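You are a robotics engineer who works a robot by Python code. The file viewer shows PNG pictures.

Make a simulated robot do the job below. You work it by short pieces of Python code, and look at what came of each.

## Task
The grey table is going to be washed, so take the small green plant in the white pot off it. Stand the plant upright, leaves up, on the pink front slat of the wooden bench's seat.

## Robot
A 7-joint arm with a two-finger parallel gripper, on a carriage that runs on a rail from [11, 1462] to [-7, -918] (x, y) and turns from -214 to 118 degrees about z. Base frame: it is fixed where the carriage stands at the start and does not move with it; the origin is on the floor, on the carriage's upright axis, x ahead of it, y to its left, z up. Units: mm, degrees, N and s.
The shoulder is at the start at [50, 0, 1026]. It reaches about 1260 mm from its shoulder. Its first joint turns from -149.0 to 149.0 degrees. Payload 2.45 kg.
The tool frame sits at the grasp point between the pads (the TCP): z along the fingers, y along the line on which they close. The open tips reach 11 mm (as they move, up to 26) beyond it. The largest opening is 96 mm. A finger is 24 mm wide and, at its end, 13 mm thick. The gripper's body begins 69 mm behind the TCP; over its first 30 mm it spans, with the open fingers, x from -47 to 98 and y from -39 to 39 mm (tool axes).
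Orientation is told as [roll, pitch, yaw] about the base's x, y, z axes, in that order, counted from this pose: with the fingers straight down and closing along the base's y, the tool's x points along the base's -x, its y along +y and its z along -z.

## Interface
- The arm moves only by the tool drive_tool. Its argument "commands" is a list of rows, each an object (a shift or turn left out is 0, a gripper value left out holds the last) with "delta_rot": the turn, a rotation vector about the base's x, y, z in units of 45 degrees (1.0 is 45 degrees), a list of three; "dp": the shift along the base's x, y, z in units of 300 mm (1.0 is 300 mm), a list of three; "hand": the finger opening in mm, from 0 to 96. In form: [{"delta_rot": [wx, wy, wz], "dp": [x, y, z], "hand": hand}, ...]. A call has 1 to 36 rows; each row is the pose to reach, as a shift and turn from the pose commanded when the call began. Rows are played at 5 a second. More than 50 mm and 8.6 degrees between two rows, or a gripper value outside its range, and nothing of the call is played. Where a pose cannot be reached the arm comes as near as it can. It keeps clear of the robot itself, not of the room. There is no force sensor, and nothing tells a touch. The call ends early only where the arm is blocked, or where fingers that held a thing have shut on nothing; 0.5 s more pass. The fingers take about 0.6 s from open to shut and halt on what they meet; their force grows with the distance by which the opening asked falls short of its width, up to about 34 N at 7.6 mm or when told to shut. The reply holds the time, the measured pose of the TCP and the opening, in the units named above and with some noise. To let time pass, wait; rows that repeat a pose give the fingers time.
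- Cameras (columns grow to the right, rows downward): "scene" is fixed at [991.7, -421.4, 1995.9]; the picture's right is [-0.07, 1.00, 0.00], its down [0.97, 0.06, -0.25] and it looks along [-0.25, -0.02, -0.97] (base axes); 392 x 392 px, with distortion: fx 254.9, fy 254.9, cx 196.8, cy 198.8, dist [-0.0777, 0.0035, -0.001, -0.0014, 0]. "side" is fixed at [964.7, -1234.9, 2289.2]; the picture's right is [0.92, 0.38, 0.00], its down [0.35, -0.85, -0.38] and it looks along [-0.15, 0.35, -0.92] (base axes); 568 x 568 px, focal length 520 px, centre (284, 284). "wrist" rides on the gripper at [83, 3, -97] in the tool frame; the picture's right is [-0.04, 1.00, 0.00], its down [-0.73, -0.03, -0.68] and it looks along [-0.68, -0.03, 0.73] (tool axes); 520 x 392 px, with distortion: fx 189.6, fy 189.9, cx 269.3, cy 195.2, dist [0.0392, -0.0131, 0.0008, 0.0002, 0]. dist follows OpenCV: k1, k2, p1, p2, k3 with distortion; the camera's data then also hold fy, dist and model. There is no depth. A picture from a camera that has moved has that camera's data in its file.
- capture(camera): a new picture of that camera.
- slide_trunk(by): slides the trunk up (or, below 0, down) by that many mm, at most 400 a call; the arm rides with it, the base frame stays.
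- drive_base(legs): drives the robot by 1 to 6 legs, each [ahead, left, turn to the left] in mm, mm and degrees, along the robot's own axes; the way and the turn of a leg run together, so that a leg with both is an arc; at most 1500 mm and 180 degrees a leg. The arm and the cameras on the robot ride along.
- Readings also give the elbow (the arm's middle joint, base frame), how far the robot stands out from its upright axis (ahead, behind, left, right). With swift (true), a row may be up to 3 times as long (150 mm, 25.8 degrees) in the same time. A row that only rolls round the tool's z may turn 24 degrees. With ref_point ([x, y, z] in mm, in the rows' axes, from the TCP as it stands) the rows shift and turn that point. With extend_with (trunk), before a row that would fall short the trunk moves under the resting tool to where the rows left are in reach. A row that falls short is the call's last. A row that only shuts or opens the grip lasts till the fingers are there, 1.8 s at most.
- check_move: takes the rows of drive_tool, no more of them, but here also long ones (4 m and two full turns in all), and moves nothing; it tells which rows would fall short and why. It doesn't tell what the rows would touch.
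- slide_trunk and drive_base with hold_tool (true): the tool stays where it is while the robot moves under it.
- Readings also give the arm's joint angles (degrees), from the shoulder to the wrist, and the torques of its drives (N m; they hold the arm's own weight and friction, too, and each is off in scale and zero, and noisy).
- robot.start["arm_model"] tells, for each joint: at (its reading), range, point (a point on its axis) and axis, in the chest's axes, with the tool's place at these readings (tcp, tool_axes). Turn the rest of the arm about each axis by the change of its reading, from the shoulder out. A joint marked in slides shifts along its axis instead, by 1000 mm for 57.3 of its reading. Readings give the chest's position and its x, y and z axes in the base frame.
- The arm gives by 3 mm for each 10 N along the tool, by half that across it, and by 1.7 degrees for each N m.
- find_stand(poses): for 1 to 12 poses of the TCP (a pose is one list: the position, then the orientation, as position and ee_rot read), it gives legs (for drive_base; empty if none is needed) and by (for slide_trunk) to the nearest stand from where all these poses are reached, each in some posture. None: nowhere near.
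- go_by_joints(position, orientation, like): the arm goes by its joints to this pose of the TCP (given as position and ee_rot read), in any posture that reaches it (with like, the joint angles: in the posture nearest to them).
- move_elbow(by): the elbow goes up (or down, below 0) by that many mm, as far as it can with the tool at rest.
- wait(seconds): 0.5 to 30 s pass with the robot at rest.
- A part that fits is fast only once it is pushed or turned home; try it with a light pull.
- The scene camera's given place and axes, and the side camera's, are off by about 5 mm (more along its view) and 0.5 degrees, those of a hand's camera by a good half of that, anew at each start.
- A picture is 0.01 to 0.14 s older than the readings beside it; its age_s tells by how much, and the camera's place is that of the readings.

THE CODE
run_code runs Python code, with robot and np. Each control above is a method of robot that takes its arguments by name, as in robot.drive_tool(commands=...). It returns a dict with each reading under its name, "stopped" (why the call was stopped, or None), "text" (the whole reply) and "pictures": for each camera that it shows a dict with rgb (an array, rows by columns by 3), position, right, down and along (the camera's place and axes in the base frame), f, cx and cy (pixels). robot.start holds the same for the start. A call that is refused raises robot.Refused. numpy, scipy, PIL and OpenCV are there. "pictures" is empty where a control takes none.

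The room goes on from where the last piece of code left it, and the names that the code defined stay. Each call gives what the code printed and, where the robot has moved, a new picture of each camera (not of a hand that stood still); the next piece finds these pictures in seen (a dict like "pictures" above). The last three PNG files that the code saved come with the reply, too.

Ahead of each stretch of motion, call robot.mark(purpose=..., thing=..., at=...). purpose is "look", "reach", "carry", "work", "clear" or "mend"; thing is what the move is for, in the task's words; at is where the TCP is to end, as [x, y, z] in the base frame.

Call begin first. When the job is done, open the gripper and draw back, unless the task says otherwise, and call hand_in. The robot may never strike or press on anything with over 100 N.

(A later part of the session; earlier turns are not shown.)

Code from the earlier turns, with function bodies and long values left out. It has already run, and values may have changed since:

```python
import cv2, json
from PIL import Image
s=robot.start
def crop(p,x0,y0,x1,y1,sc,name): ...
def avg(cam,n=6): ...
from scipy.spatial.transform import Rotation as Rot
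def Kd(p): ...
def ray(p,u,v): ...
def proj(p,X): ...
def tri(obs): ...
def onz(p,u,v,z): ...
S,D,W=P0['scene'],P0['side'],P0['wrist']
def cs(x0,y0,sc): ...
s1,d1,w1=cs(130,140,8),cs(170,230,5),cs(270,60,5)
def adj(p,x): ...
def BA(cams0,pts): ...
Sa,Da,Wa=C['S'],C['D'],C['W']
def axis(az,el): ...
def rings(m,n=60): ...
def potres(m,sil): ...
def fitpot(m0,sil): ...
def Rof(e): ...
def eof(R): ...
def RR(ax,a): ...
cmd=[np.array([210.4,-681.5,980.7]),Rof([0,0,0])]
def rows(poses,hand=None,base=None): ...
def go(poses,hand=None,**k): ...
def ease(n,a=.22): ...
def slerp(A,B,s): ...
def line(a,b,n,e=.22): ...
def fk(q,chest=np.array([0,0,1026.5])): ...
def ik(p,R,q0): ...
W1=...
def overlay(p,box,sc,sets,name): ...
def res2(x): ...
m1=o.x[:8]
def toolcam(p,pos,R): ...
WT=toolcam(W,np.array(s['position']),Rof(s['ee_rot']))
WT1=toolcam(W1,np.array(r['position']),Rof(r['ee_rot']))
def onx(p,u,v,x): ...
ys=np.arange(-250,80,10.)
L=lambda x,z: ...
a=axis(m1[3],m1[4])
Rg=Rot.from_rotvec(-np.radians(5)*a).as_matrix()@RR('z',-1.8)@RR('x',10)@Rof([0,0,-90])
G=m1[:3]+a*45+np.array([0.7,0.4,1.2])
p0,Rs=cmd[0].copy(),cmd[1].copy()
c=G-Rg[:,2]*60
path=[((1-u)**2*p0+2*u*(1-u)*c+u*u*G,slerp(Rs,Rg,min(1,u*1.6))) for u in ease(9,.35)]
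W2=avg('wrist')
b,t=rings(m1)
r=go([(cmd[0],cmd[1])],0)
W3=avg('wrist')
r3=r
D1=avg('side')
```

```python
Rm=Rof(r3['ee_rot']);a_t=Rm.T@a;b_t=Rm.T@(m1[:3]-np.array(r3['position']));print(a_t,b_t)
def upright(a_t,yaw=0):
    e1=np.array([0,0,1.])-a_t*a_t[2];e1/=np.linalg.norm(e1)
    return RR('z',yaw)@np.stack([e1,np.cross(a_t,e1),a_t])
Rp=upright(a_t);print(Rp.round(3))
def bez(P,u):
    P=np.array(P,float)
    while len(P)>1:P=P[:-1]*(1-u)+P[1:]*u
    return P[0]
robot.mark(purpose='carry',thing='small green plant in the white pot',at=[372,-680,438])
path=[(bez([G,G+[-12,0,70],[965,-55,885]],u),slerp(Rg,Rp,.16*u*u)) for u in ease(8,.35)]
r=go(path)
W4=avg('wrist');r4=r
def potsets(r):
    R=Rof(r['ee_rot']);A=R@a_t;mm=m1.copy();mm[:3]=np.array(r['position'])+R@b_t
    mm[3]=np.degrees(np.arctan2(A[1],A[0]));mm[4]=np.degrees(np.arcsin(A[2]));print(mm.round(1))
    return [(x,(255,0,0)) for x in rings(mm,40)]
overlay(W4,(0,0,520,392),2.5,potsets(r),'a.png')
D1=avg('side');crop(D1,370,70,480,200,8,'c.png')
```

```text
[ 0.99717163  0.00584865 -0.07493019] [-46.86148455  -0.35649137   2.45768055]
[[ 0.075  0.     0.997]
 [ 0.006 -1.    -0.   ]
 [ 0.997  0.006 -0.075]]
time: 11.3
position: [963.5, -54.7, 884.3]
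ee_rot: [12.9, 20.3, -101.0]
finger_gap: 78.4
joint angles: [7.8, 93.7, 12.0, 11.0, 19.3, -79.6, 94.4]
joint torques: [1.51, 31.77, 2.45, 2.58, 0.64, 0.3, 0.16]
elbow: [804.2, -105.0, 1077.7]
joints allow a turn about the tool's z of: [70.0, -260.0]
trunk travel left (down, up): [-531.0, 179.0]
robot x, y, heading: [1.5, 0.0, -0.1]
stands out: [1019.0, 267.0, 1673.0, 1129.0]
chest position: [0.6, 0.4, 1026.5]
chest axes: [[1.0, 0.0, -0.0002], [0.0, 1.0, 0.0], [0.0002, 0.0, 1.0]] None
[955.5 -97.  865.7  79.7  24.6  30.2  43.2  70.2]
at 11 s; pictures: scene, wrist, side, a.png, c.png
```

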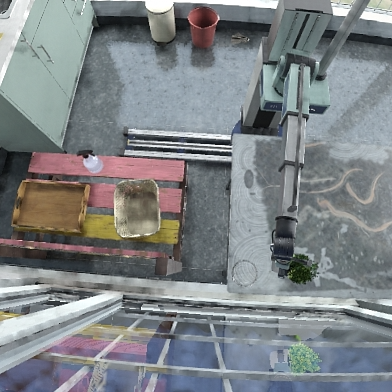

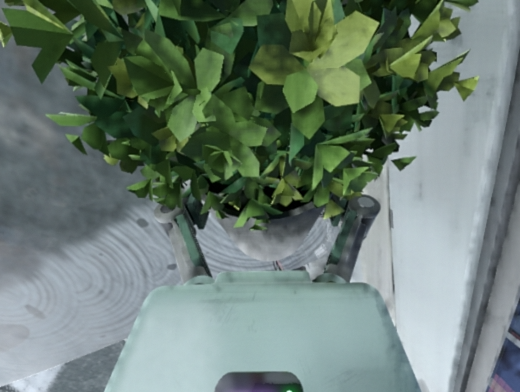

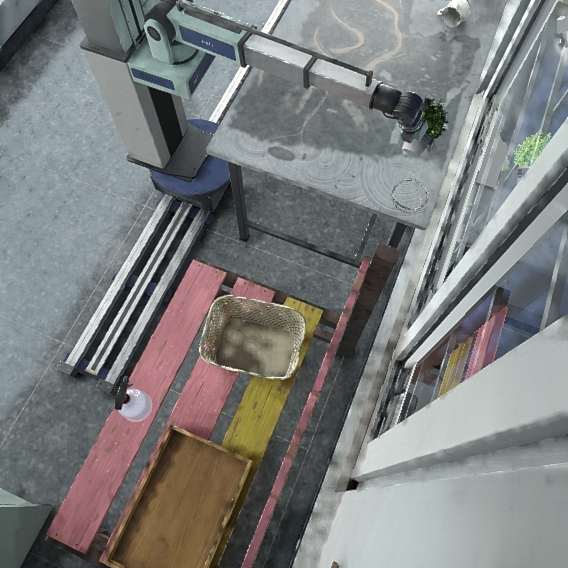

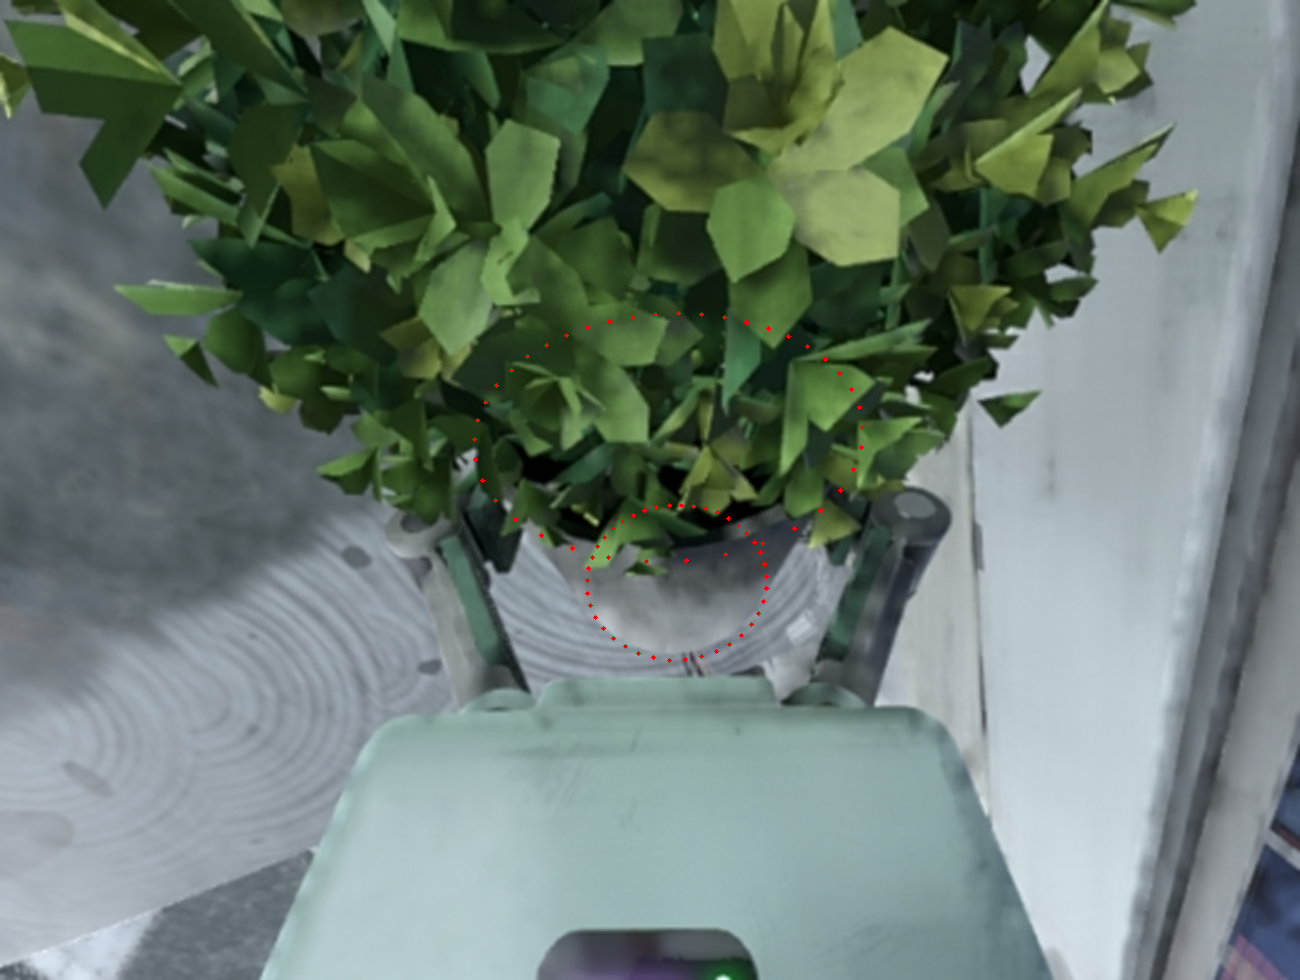

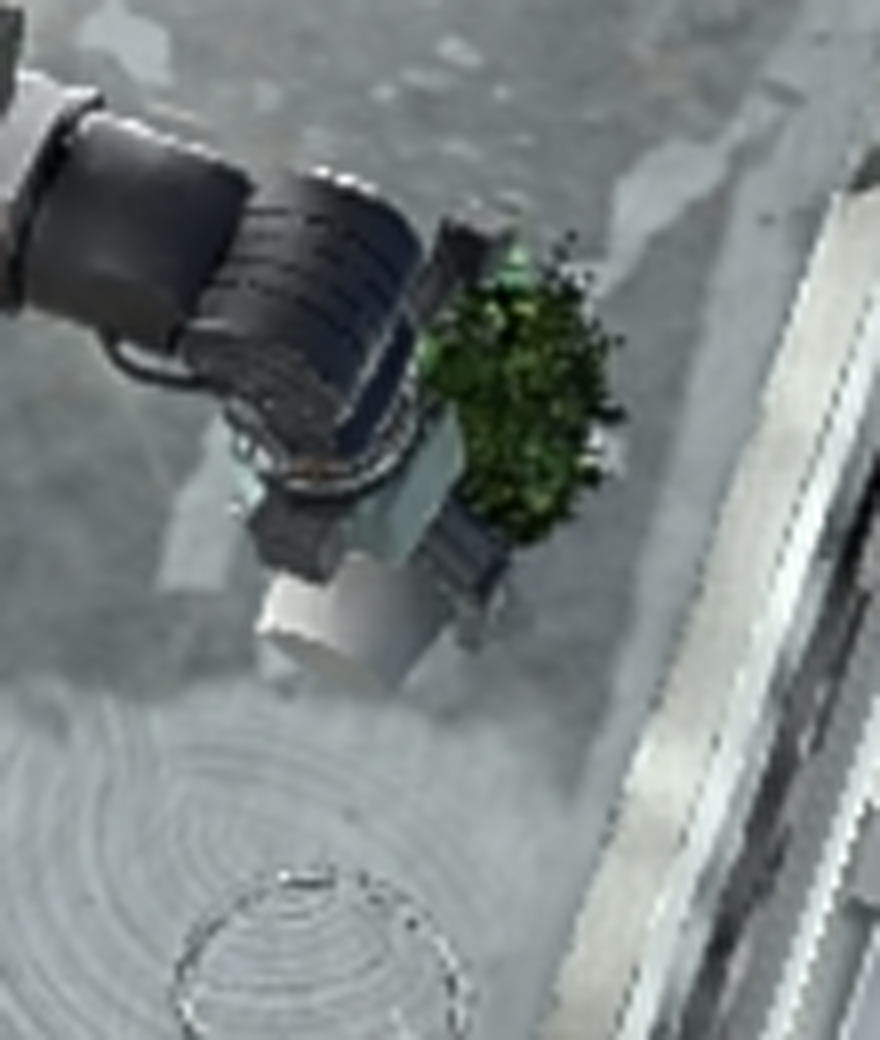

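```python
p0,Rs=cmd[0].copy(),cmd[1].copy()
ctrl=[p0,[740,-230,960],[430,-560,930],[372,-680,800],[372,-680,495]]
uu=np.linspace(0,1,400);cv=np.array([bez(ctrl,u) for u in uu]);sl=np.r_[0,np.cumsum(np.linalg.norm(np.diff(cv,axis=0),axis=1))];print(sl[-1])
path=[]
for e in ease(32,.2):
    w=min(1,e/.75);w=1-(1-w)**1.4
    path.append((bez(ctrl,np.interp(e*sl[-1],sl,uu)),slerp(Rs,Rp,w)))
boxes=dict(table=([270,-272,0],[1100,1500,750]),dish=([940,-268,700],[1070,-140,802]),basket=([485,-960,390],[850,-660,625]),back=([920,-1700,0],[1040,-530,1020]))
def bd(X,b): return np.linalg.norm(np.maximum(0,np.maximum(np.array(b[0])-X,X-np.array(b[1]))),axis=1).min()
mins={};q=np.array(r['joint angles']);tt=np.linspace(0,1,40)[:,None]
for i,(p,R) in enumerate(path):
    wc=p-R[:,2]*217;q=ik(p,R,q)
    parts=dict(arm=(np.array([50,0,1026])*(1-tt)+wc*tt,65),hand=(wc*(1-tt)+p*tt,65),leaves=(p+R[:,0]*100*tt,66))
    for n,(X,rad) in parts.items():
        for k,bx in boxes.items(): mins[n,k]=min(mins.get((n,k),1e9),round(bd(X,bx)-rad))
    if i%4==3:print(p.round(),q.round())
print(mins)
ck=robot.check_move(commands=rows(path))['text'];print(ck)
if min(mins.values())>25 and 'every row' in ck:
    r=go(path);r5=r
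    W5=avg('wrist');D5=avg('side');S5=avg('scene')
    crop(W5,0,0,520,392,2.5,'a.png');crop(D5,100,220,250,350,7,'b.png');crop(S5,120,110,210,200,11,'c.png')
```

```text
1116.3429923490437
[924. -88. 897.] [ 11.  94.  10.  10.  24. -76.  95.]
[ 808. -189.  917.] [ 23.  93.   6.   6.  39. -67.  94.]
[ 683. -311.  918.] [ 40.  89.   4.   4.  59. -63.  86.]
[ 565. -436.  894.] [ 57.  82.   3.   3.  76. -67.  78.]
[ 460. -558.  828.] [ 71.  74.   5.   5.  88. -73.  72.]
[ 391. -649.  699.] [ 79.  65.   8.   8.  91. -78.  65.]
[ 373. -678.  549.] [ 81.  56.  11.  11.  91. -80.  56.]
[ 372. -680.  495.] [ 81.  53.  11.  11.  92. -80.  53.]
{('arm', 'table'): 115, ('arm', 'dish'): 220, ('arm', 'basket'): 258, ('arm', 'back'): 293, ('hand', 'table'): 71, ('hand', 'dish'): 45, ('hand', 'basket'): 43, ('hand', 'back'): 258, ('leaves', 'table'): 70, ('leaves', 'dish'): 44, ('leaves', 'basket'): 39, ('leaves', 'back'): 257}
every row is in reach
time: 18.3
position: [371.3, -681.2, 496.5]
ee_rot: [3.1, 85.7, -176.8]
finger_gap: 78.4
joint angles: [81.2, 53.4, 11.8, 11.1, 91.7, -80.5, 53.3]
joint torques: [-0.35, 24.71, -22.14, -16.15, 1.41, -1.15, 0.08]
elbow: [143.0, -601.3, 574.1]
joints allow a turn about the tool's z of: [120.0, -220.0]
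trunk travel left (down, up): [-531.0, 179.0]
robot x, y, heading: [1.5, 0.0, -0.1]
stands out: [391.0, 267.0, 1673.0, 1129.0]
chest position: [0.6, 0.3, 1026.5]
chest axes: [[1.0, 0.0, -0.0001], [0.0, 1.0, 0.0001], [0.0001, -0.0001, 1.0]] None
at 18 s; pictures: scene, wrist, side, a.png, b.png, c.png
```

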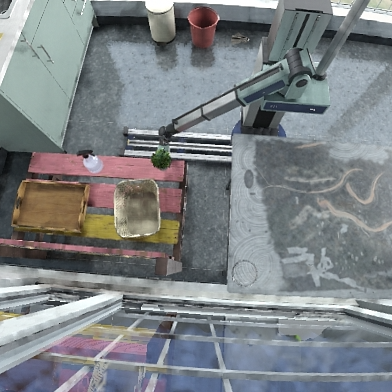

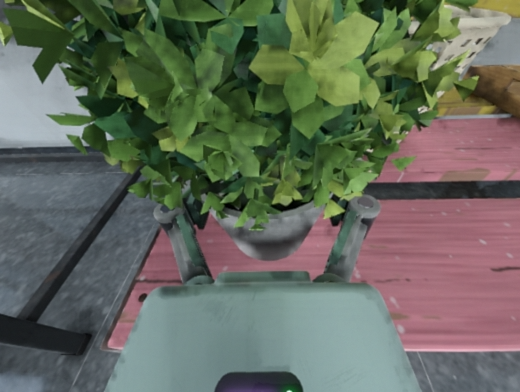

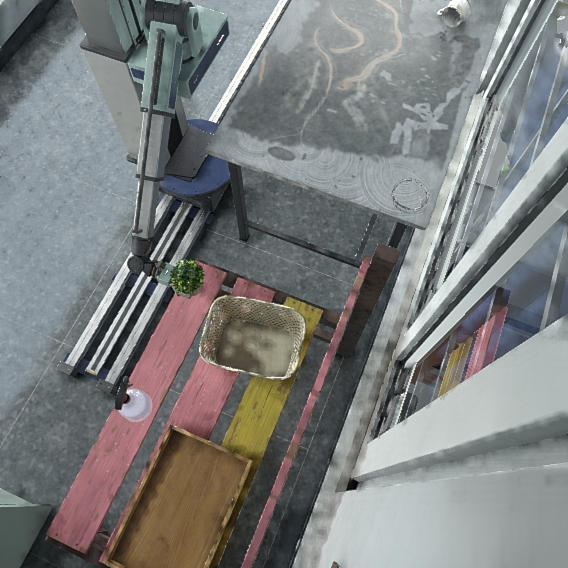

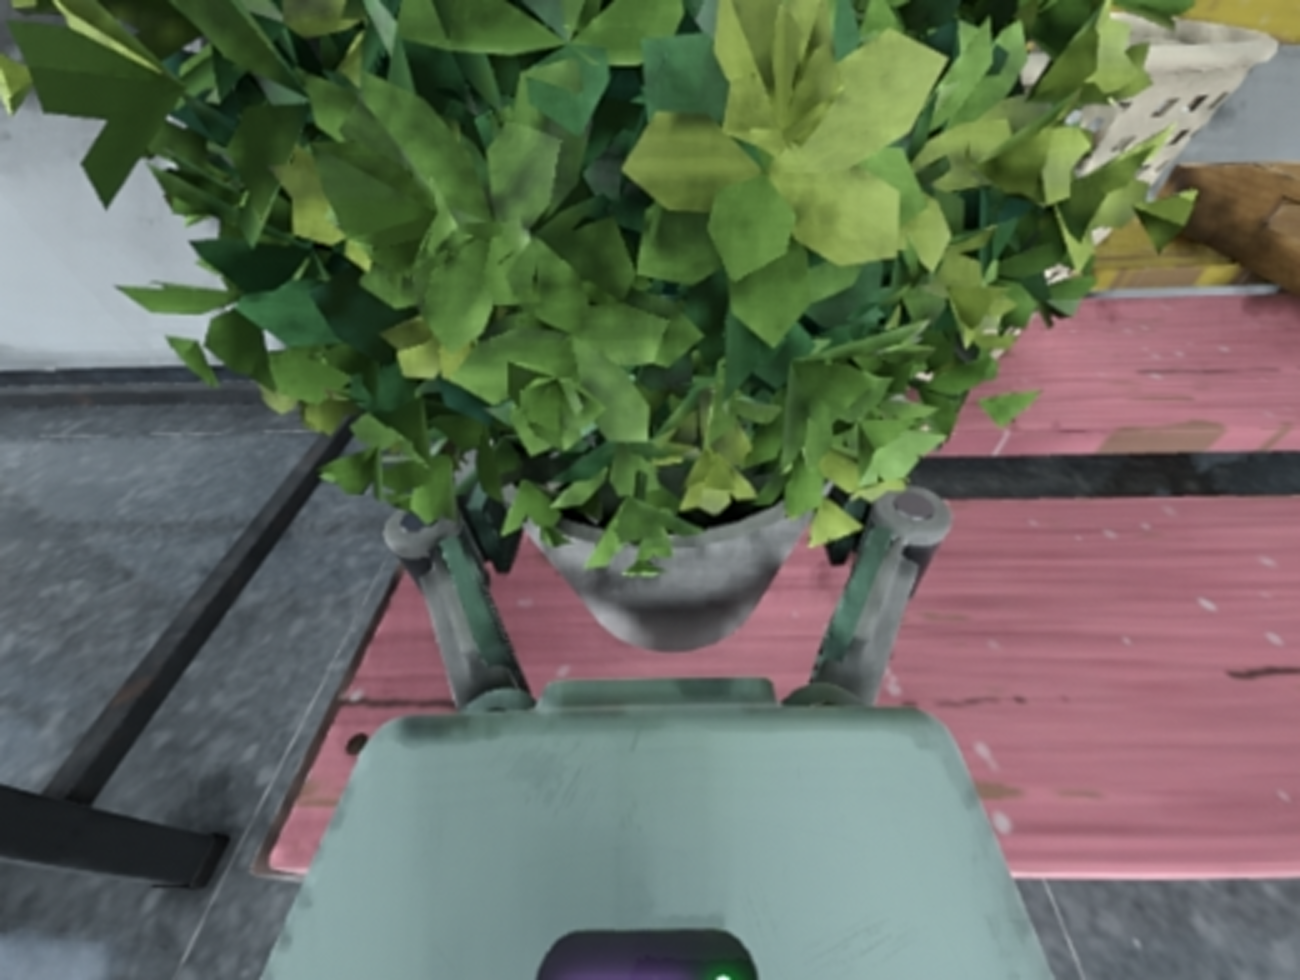

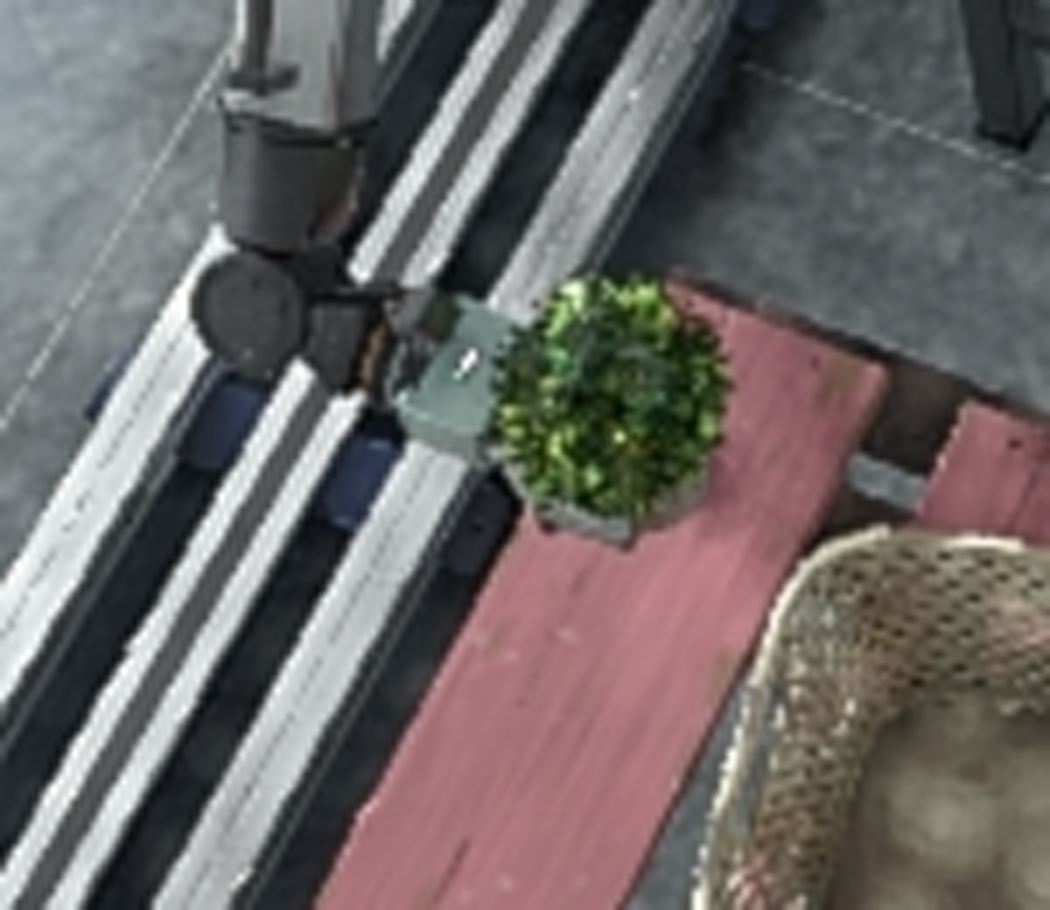

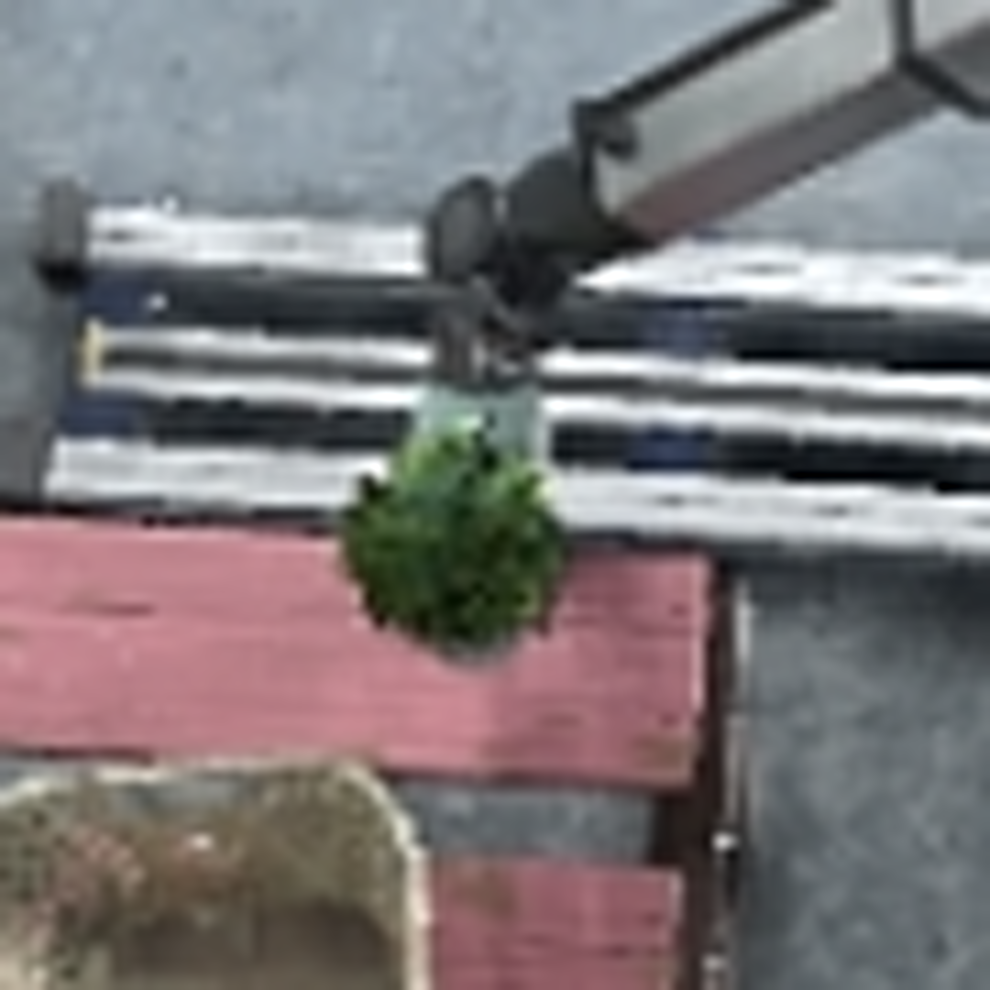

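```python
print('nail',tri([(W,w1(175,204)),(W5,(356/2.5,745/2.5))]),tri([(Wa,w1(175,204)),(W5,(356/2.5,745/2.5)),(Da,d1(146,177))]))
print('corner',tri([(W,w1(203,137)),(W5,(268/2.5,870/2.5))]))
def ortho(p,xs,ys,z):
    X,Y=np.meshgrid(xs,ys,indexing='ij');uv=proj(p,np.stack([X.ravel(),Y.ravel(),X.ravel()*0+z],1)).reshape(*X.shape,2).astype(np.float32)-.5
    return cv2.remap(p['rgb'],uv[...,0],uv[...,1],cv2.INTER_CUBIC)
def hp(im):
    g=np.log(im[...,1].astype(np.float32)+5);c=g-np.log(im[...,0].astype(np.float32)+5)
    g=np.stack([g,c],-1);g=cv2.GaussianBlur(g,(0,0),2)-cv2.GaussianBlur(g,(0,0),8);return (g-g.mean())/g.std()
for xs,ys in[(np.arange(305,350.),np.arange(-900,-805.)),(np.arange(350,440.),np.arange(-950,-820.)),(np.arange(505,600.),np.arange(-1050,-880.))]:
    zs=np.arange(370,415.);sc=[(hp(ortho(W,xs,ys,z))*hp(ortho(W5,xs,ys,z))).mean() for z in zs];print(zs[np.argmax(sc)],max(sc))
xs,ys=np.arange(270,560,.5),np.arange(-1080,-520,.5)
Image.fromarray(np.vstack([ortho(W,xs,ys,392),ortho(W5,xs,ys,392)])).save('a.png')
overlay(W5,(190,170,350,290),7,potsets(r5),'b.png')
print(onz(W5,1100/2.5,497/2.5,392),onz(W5,1100/2.5,878/2.5,392))
```

```text
nail (array([ 330.3, -566.9,  408.6]), [0.2, 0.2]) (array([ 333. , -564.5,  400.6]), [0.7, 2.5, 2.3])
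corner (array([ 296.2, -550.8,  399.7]), [2.0, 2.0])
393.0 0.09496494
411.0 0.16480614
377.0 0.24400905
[ 370.2 -681.   449.6  -91.9   89.9   30.2   43.2   70.2]
[ 449.6 -897.   392. ] [ 296.3 -806.   392. ]
at 18 s; pictures: a.png, b.png
```

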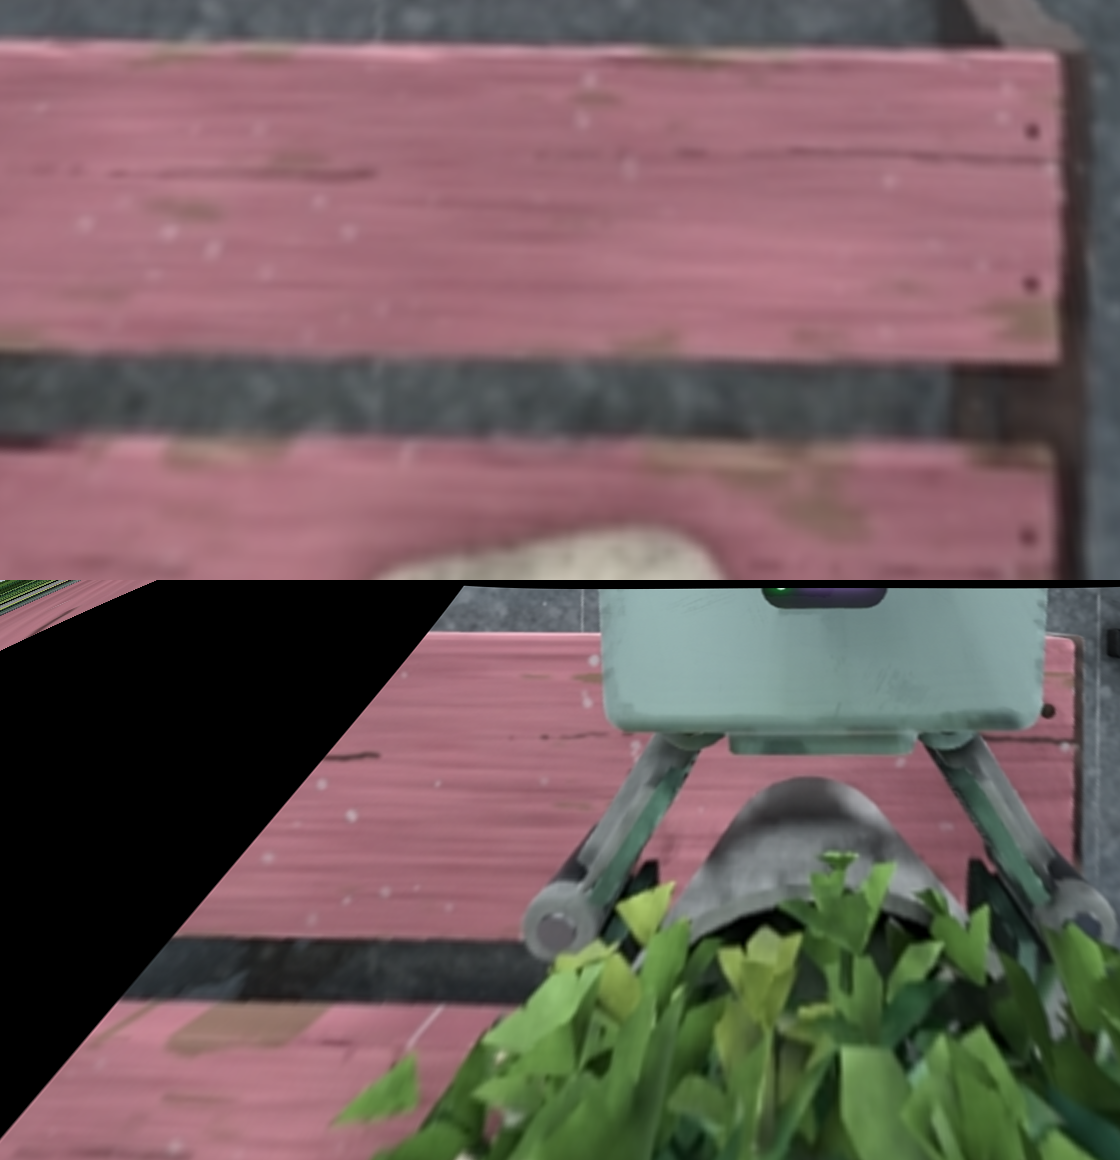

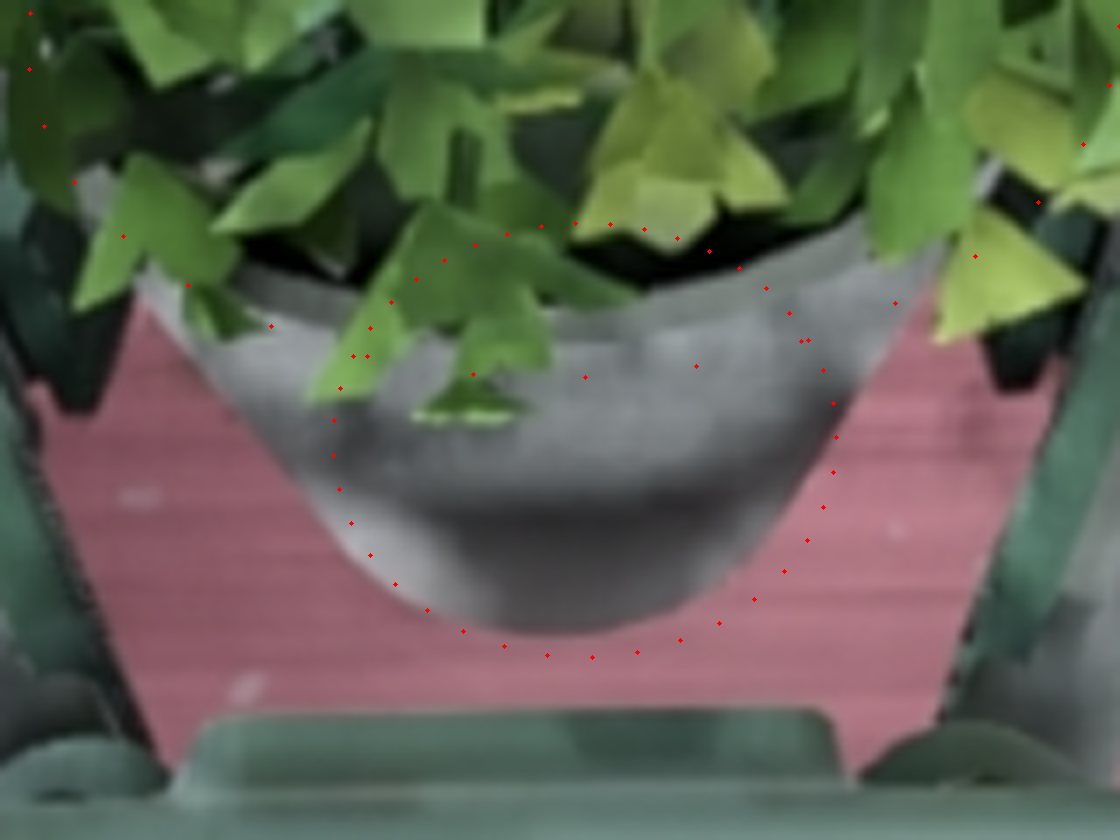

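```python
T=np.array([373,-680,439.5])
robot.mark(purpose='carry',thing='small green plant in the white pot',at=T.tolist())
p0=cmd[0].copy()
r=go([(p0+(T-p0)*u,Rp) for u in[.12,.36,.6,.78,.9,.96,1]]);r6=r
W6=avg('wrist');crop(W6,0,0,520,392,2.5,'a.png');potsets(r6)
xs,ys=np.arange(270,560,.5),np.arange(-1000,-520,.5)
Image.fromarray(np.vstack([ortho(W5,xs,ys,396),ortho(W6,xs,ys,396)])).save('b.png')
for xs,ys in[(np.arange(320,370.),np.arange(-825,-770.)),(np.arange(370,440.),np.arange(-870,-790.))]:
    zs=np.arange(385,410.,.5);sc=[(hp(ortho(W6,xs,ys,z))*hp(ortho(W5,xs,ys,z))).mean() for z in zs];print(zs[np.argmax(sc)],max(sc))
```

```text
time: 20.0
position: [372.8, -680.7, 442.9]
ee_rot: [2.1, 85.7, -177.8]
finger_gap: 78.4
joint angles: [81.0, 50.6, 12.8, 12.0, 92.3, -80.4, 50.6]
joint torques: [2.85, 14.66, -17.01, -10.19, -0.84, 0.28, 0.05]
elbow: [145.0, -606.2, 523.9]
joints allow a turn about the tool's z of: [120.0, -220.0]
trunk travel left (down, up): [-531.0, 179.0]
robot x, y, heading: [1.5, 0.0, -0.1]
stands out: [393.0, 267.0, 1673.0, 1129.0]
chest position: [-0.8, 1.6, 1026.4]
chest axes: [[1.0, 0.0002, 0.0003], [-0.0002, 1.0, -0.0007], [-0.0003, 0.0007, 1.0]] None
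[ 371.7 -680.5  396.   -89.9   89.8   30.2   43.2   70.2]
406.0 0.57084984
390.5 0.46717966
at 20 s; pictures: scene, wrist, side, a.png, b.png
```

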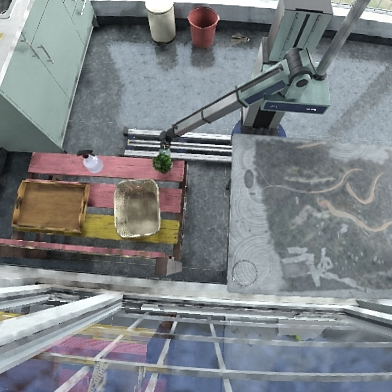

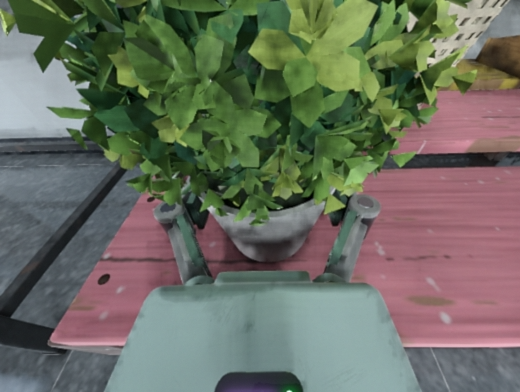

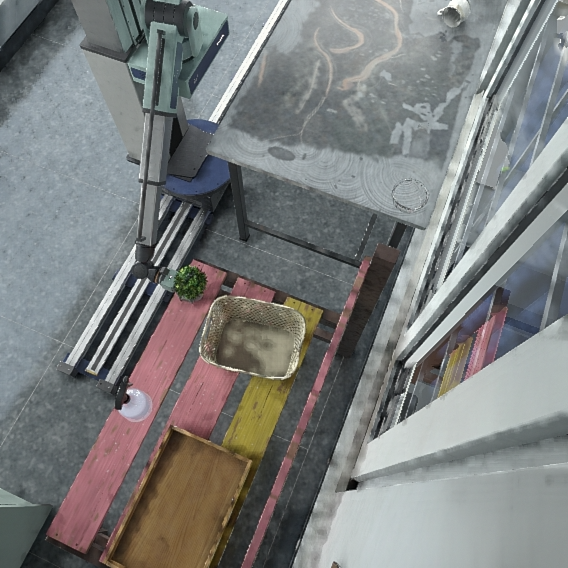

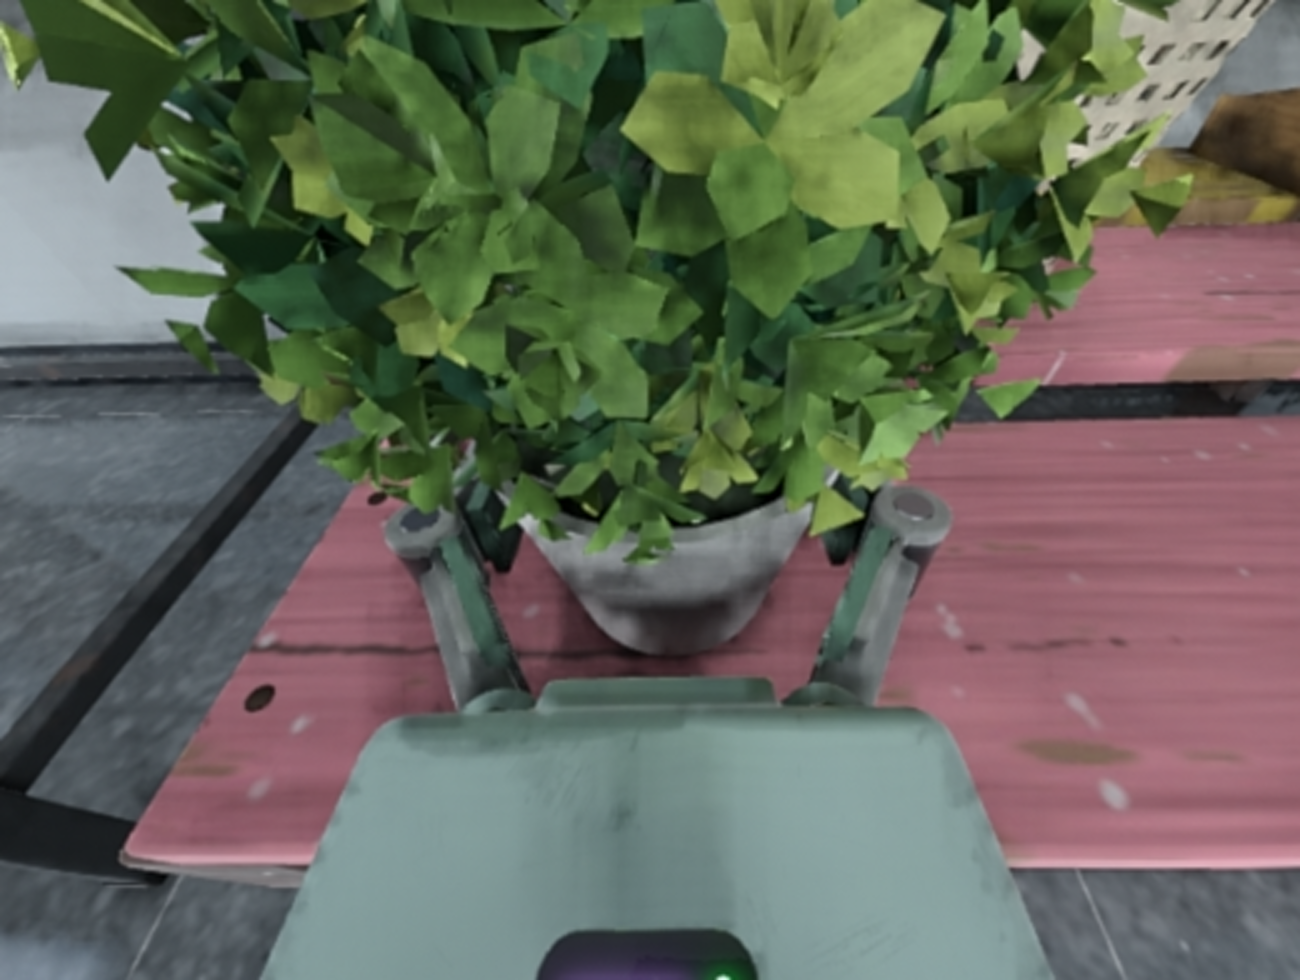

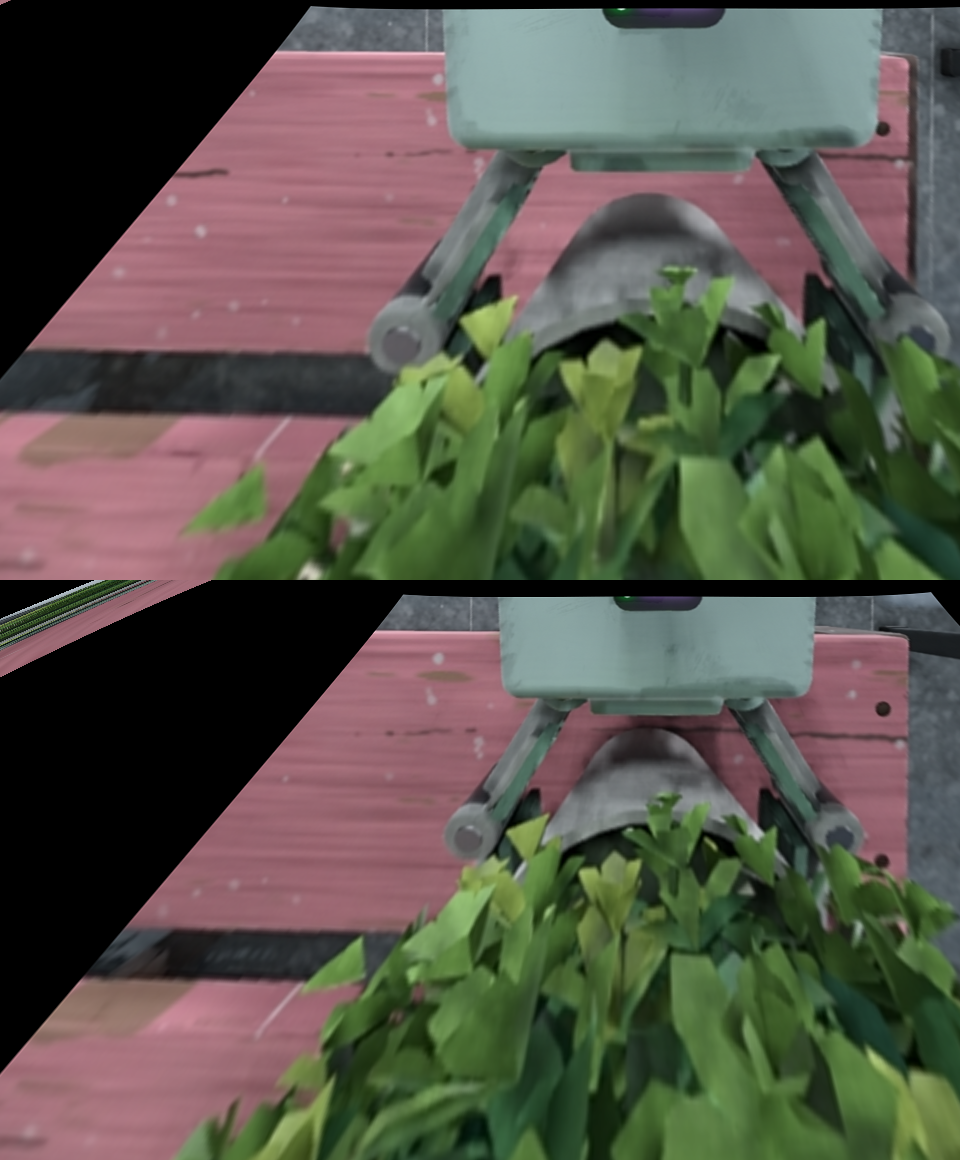

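```python
E=np.array([235,-680,470.])
robot.mark(purpose='clear',thing='small green plant in the white pot',at=E.tolist())
p0=cmd[0]+[0,0,2]
path=[(p0,Rp)]*3+[(bez([p0,p0-Rp[:,2]*100,E],u),Rp) for u in ease(8,.35)]
print(robot.check_move(commands=rows(path))['text'])
r=go(path,96)
W7=avg('wrist');D7=avg('side');S7=avg('scene')
mm=m1.copy();mm[:5]=[372.5,-680,396,0,90];st=[(x,(255,0,0)) for x in rings(mm,30)]
overlay(W7,(0,0,520,392),2.5,st,'a.png')
Image.fromarray(np.hstack([D['rgb'],D7['rgb']])).save('b.png');crop(D7,100,220,250,350,7,'c.png')
```

```text
every row is in reach
time: 22.7
position: [235.0, -678.4, 471.8]
ee_rot: [2.6, 85.8, -177.3]
finger_gap: 96.2
joint angles: [92.7, 51.6, 12.0, 11.3, 84.9, -89.5, 51.3]
joint torques: [1.4, 23.59, -21.22, -16.49, 1.06, -0.98, 0.24]
elbow: [23.1, -602.7, 548.2]
joints allow a turn about the tool's z of: [120.0, -220.0]
trunk travel left (down, up): [-531.0, 179.0]
robot x, y, heading: [1.5, 0.0, -0.1]
stands out: [246.0, 267.0, 1673.0, 1129.0]
chest position: [-0.3, -0.5, 1025.6]
chest axes: [[1.0, 0.0, 0.0], [0.0, 1.0, 0.0], [0.0, 0.0, 1.0]] None
at 23 s; pictures: scene, wrist, side, a.png, b.png, c.png
```

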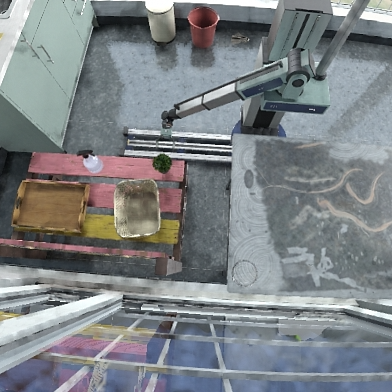

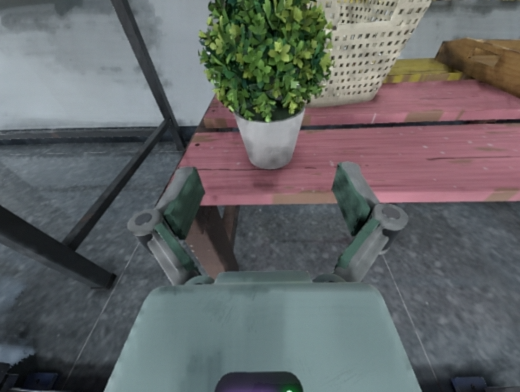

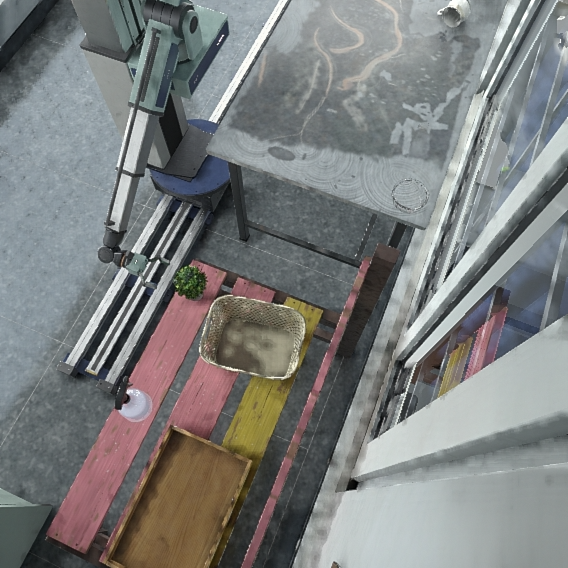

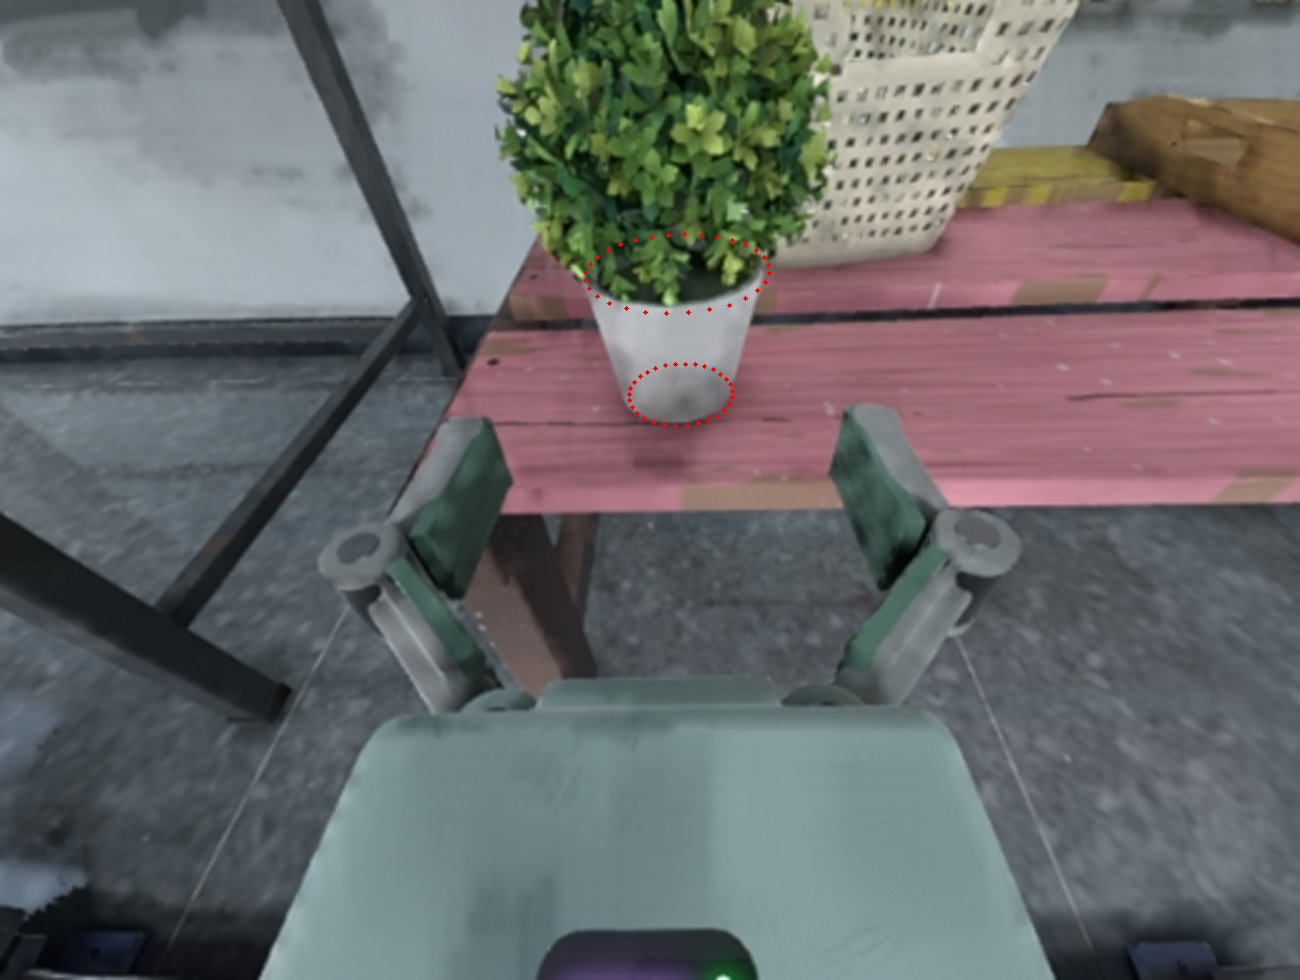

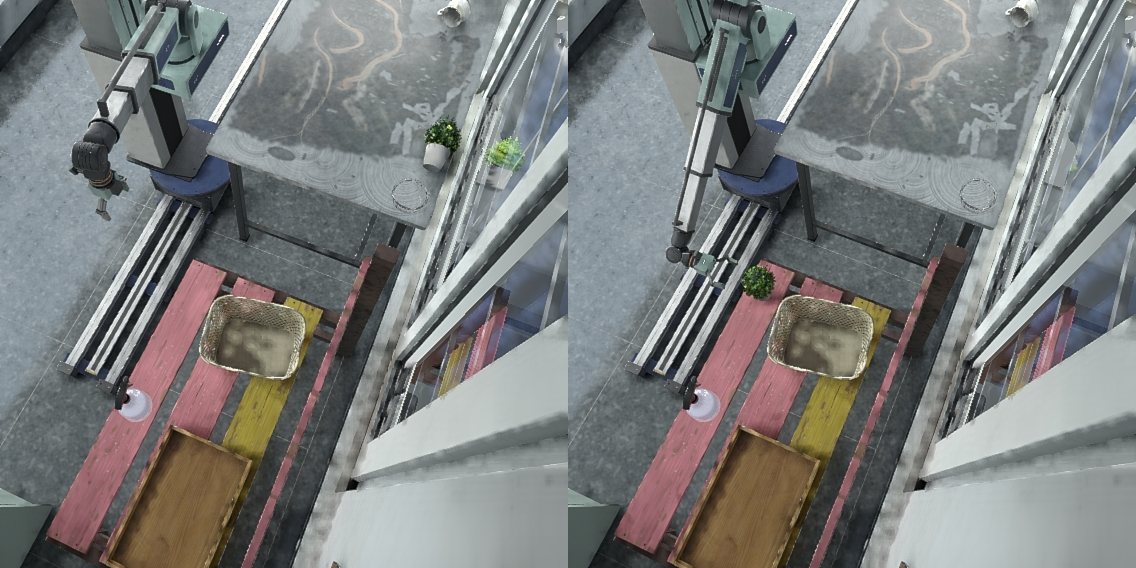

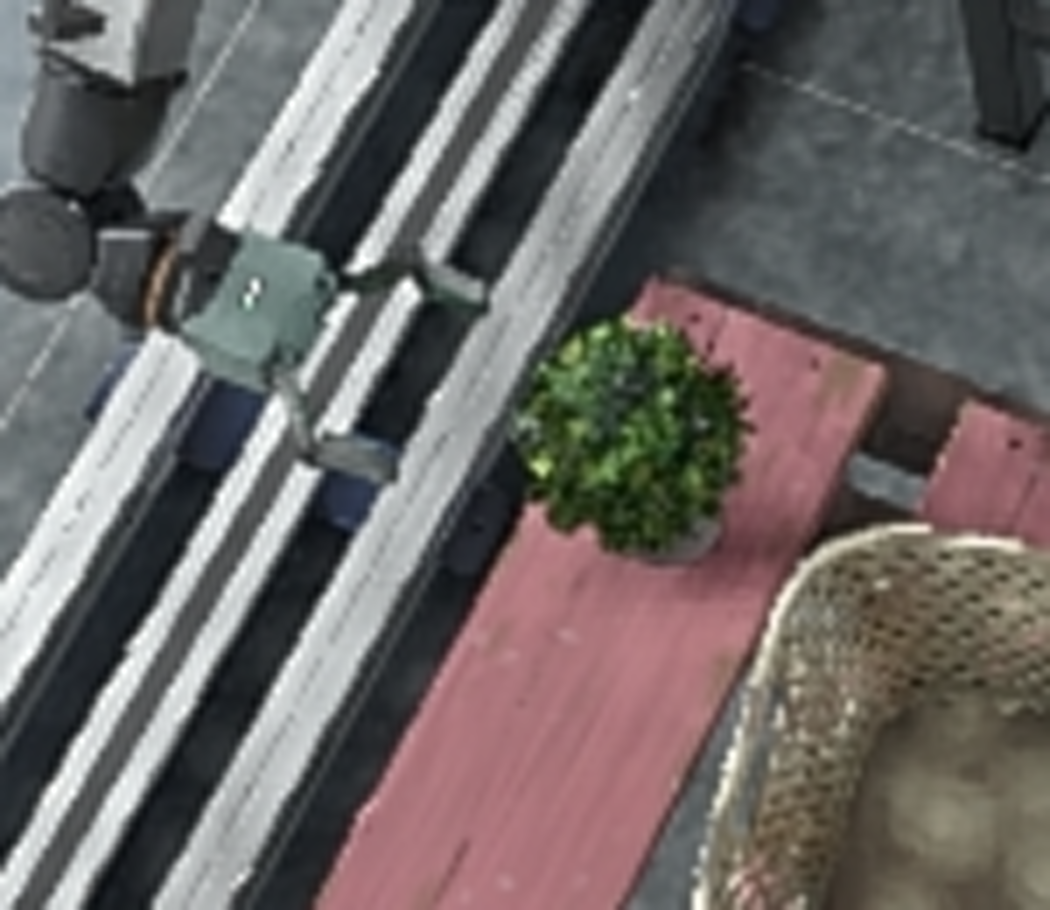

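Request:
hand_in()

```text
Handed in.
```

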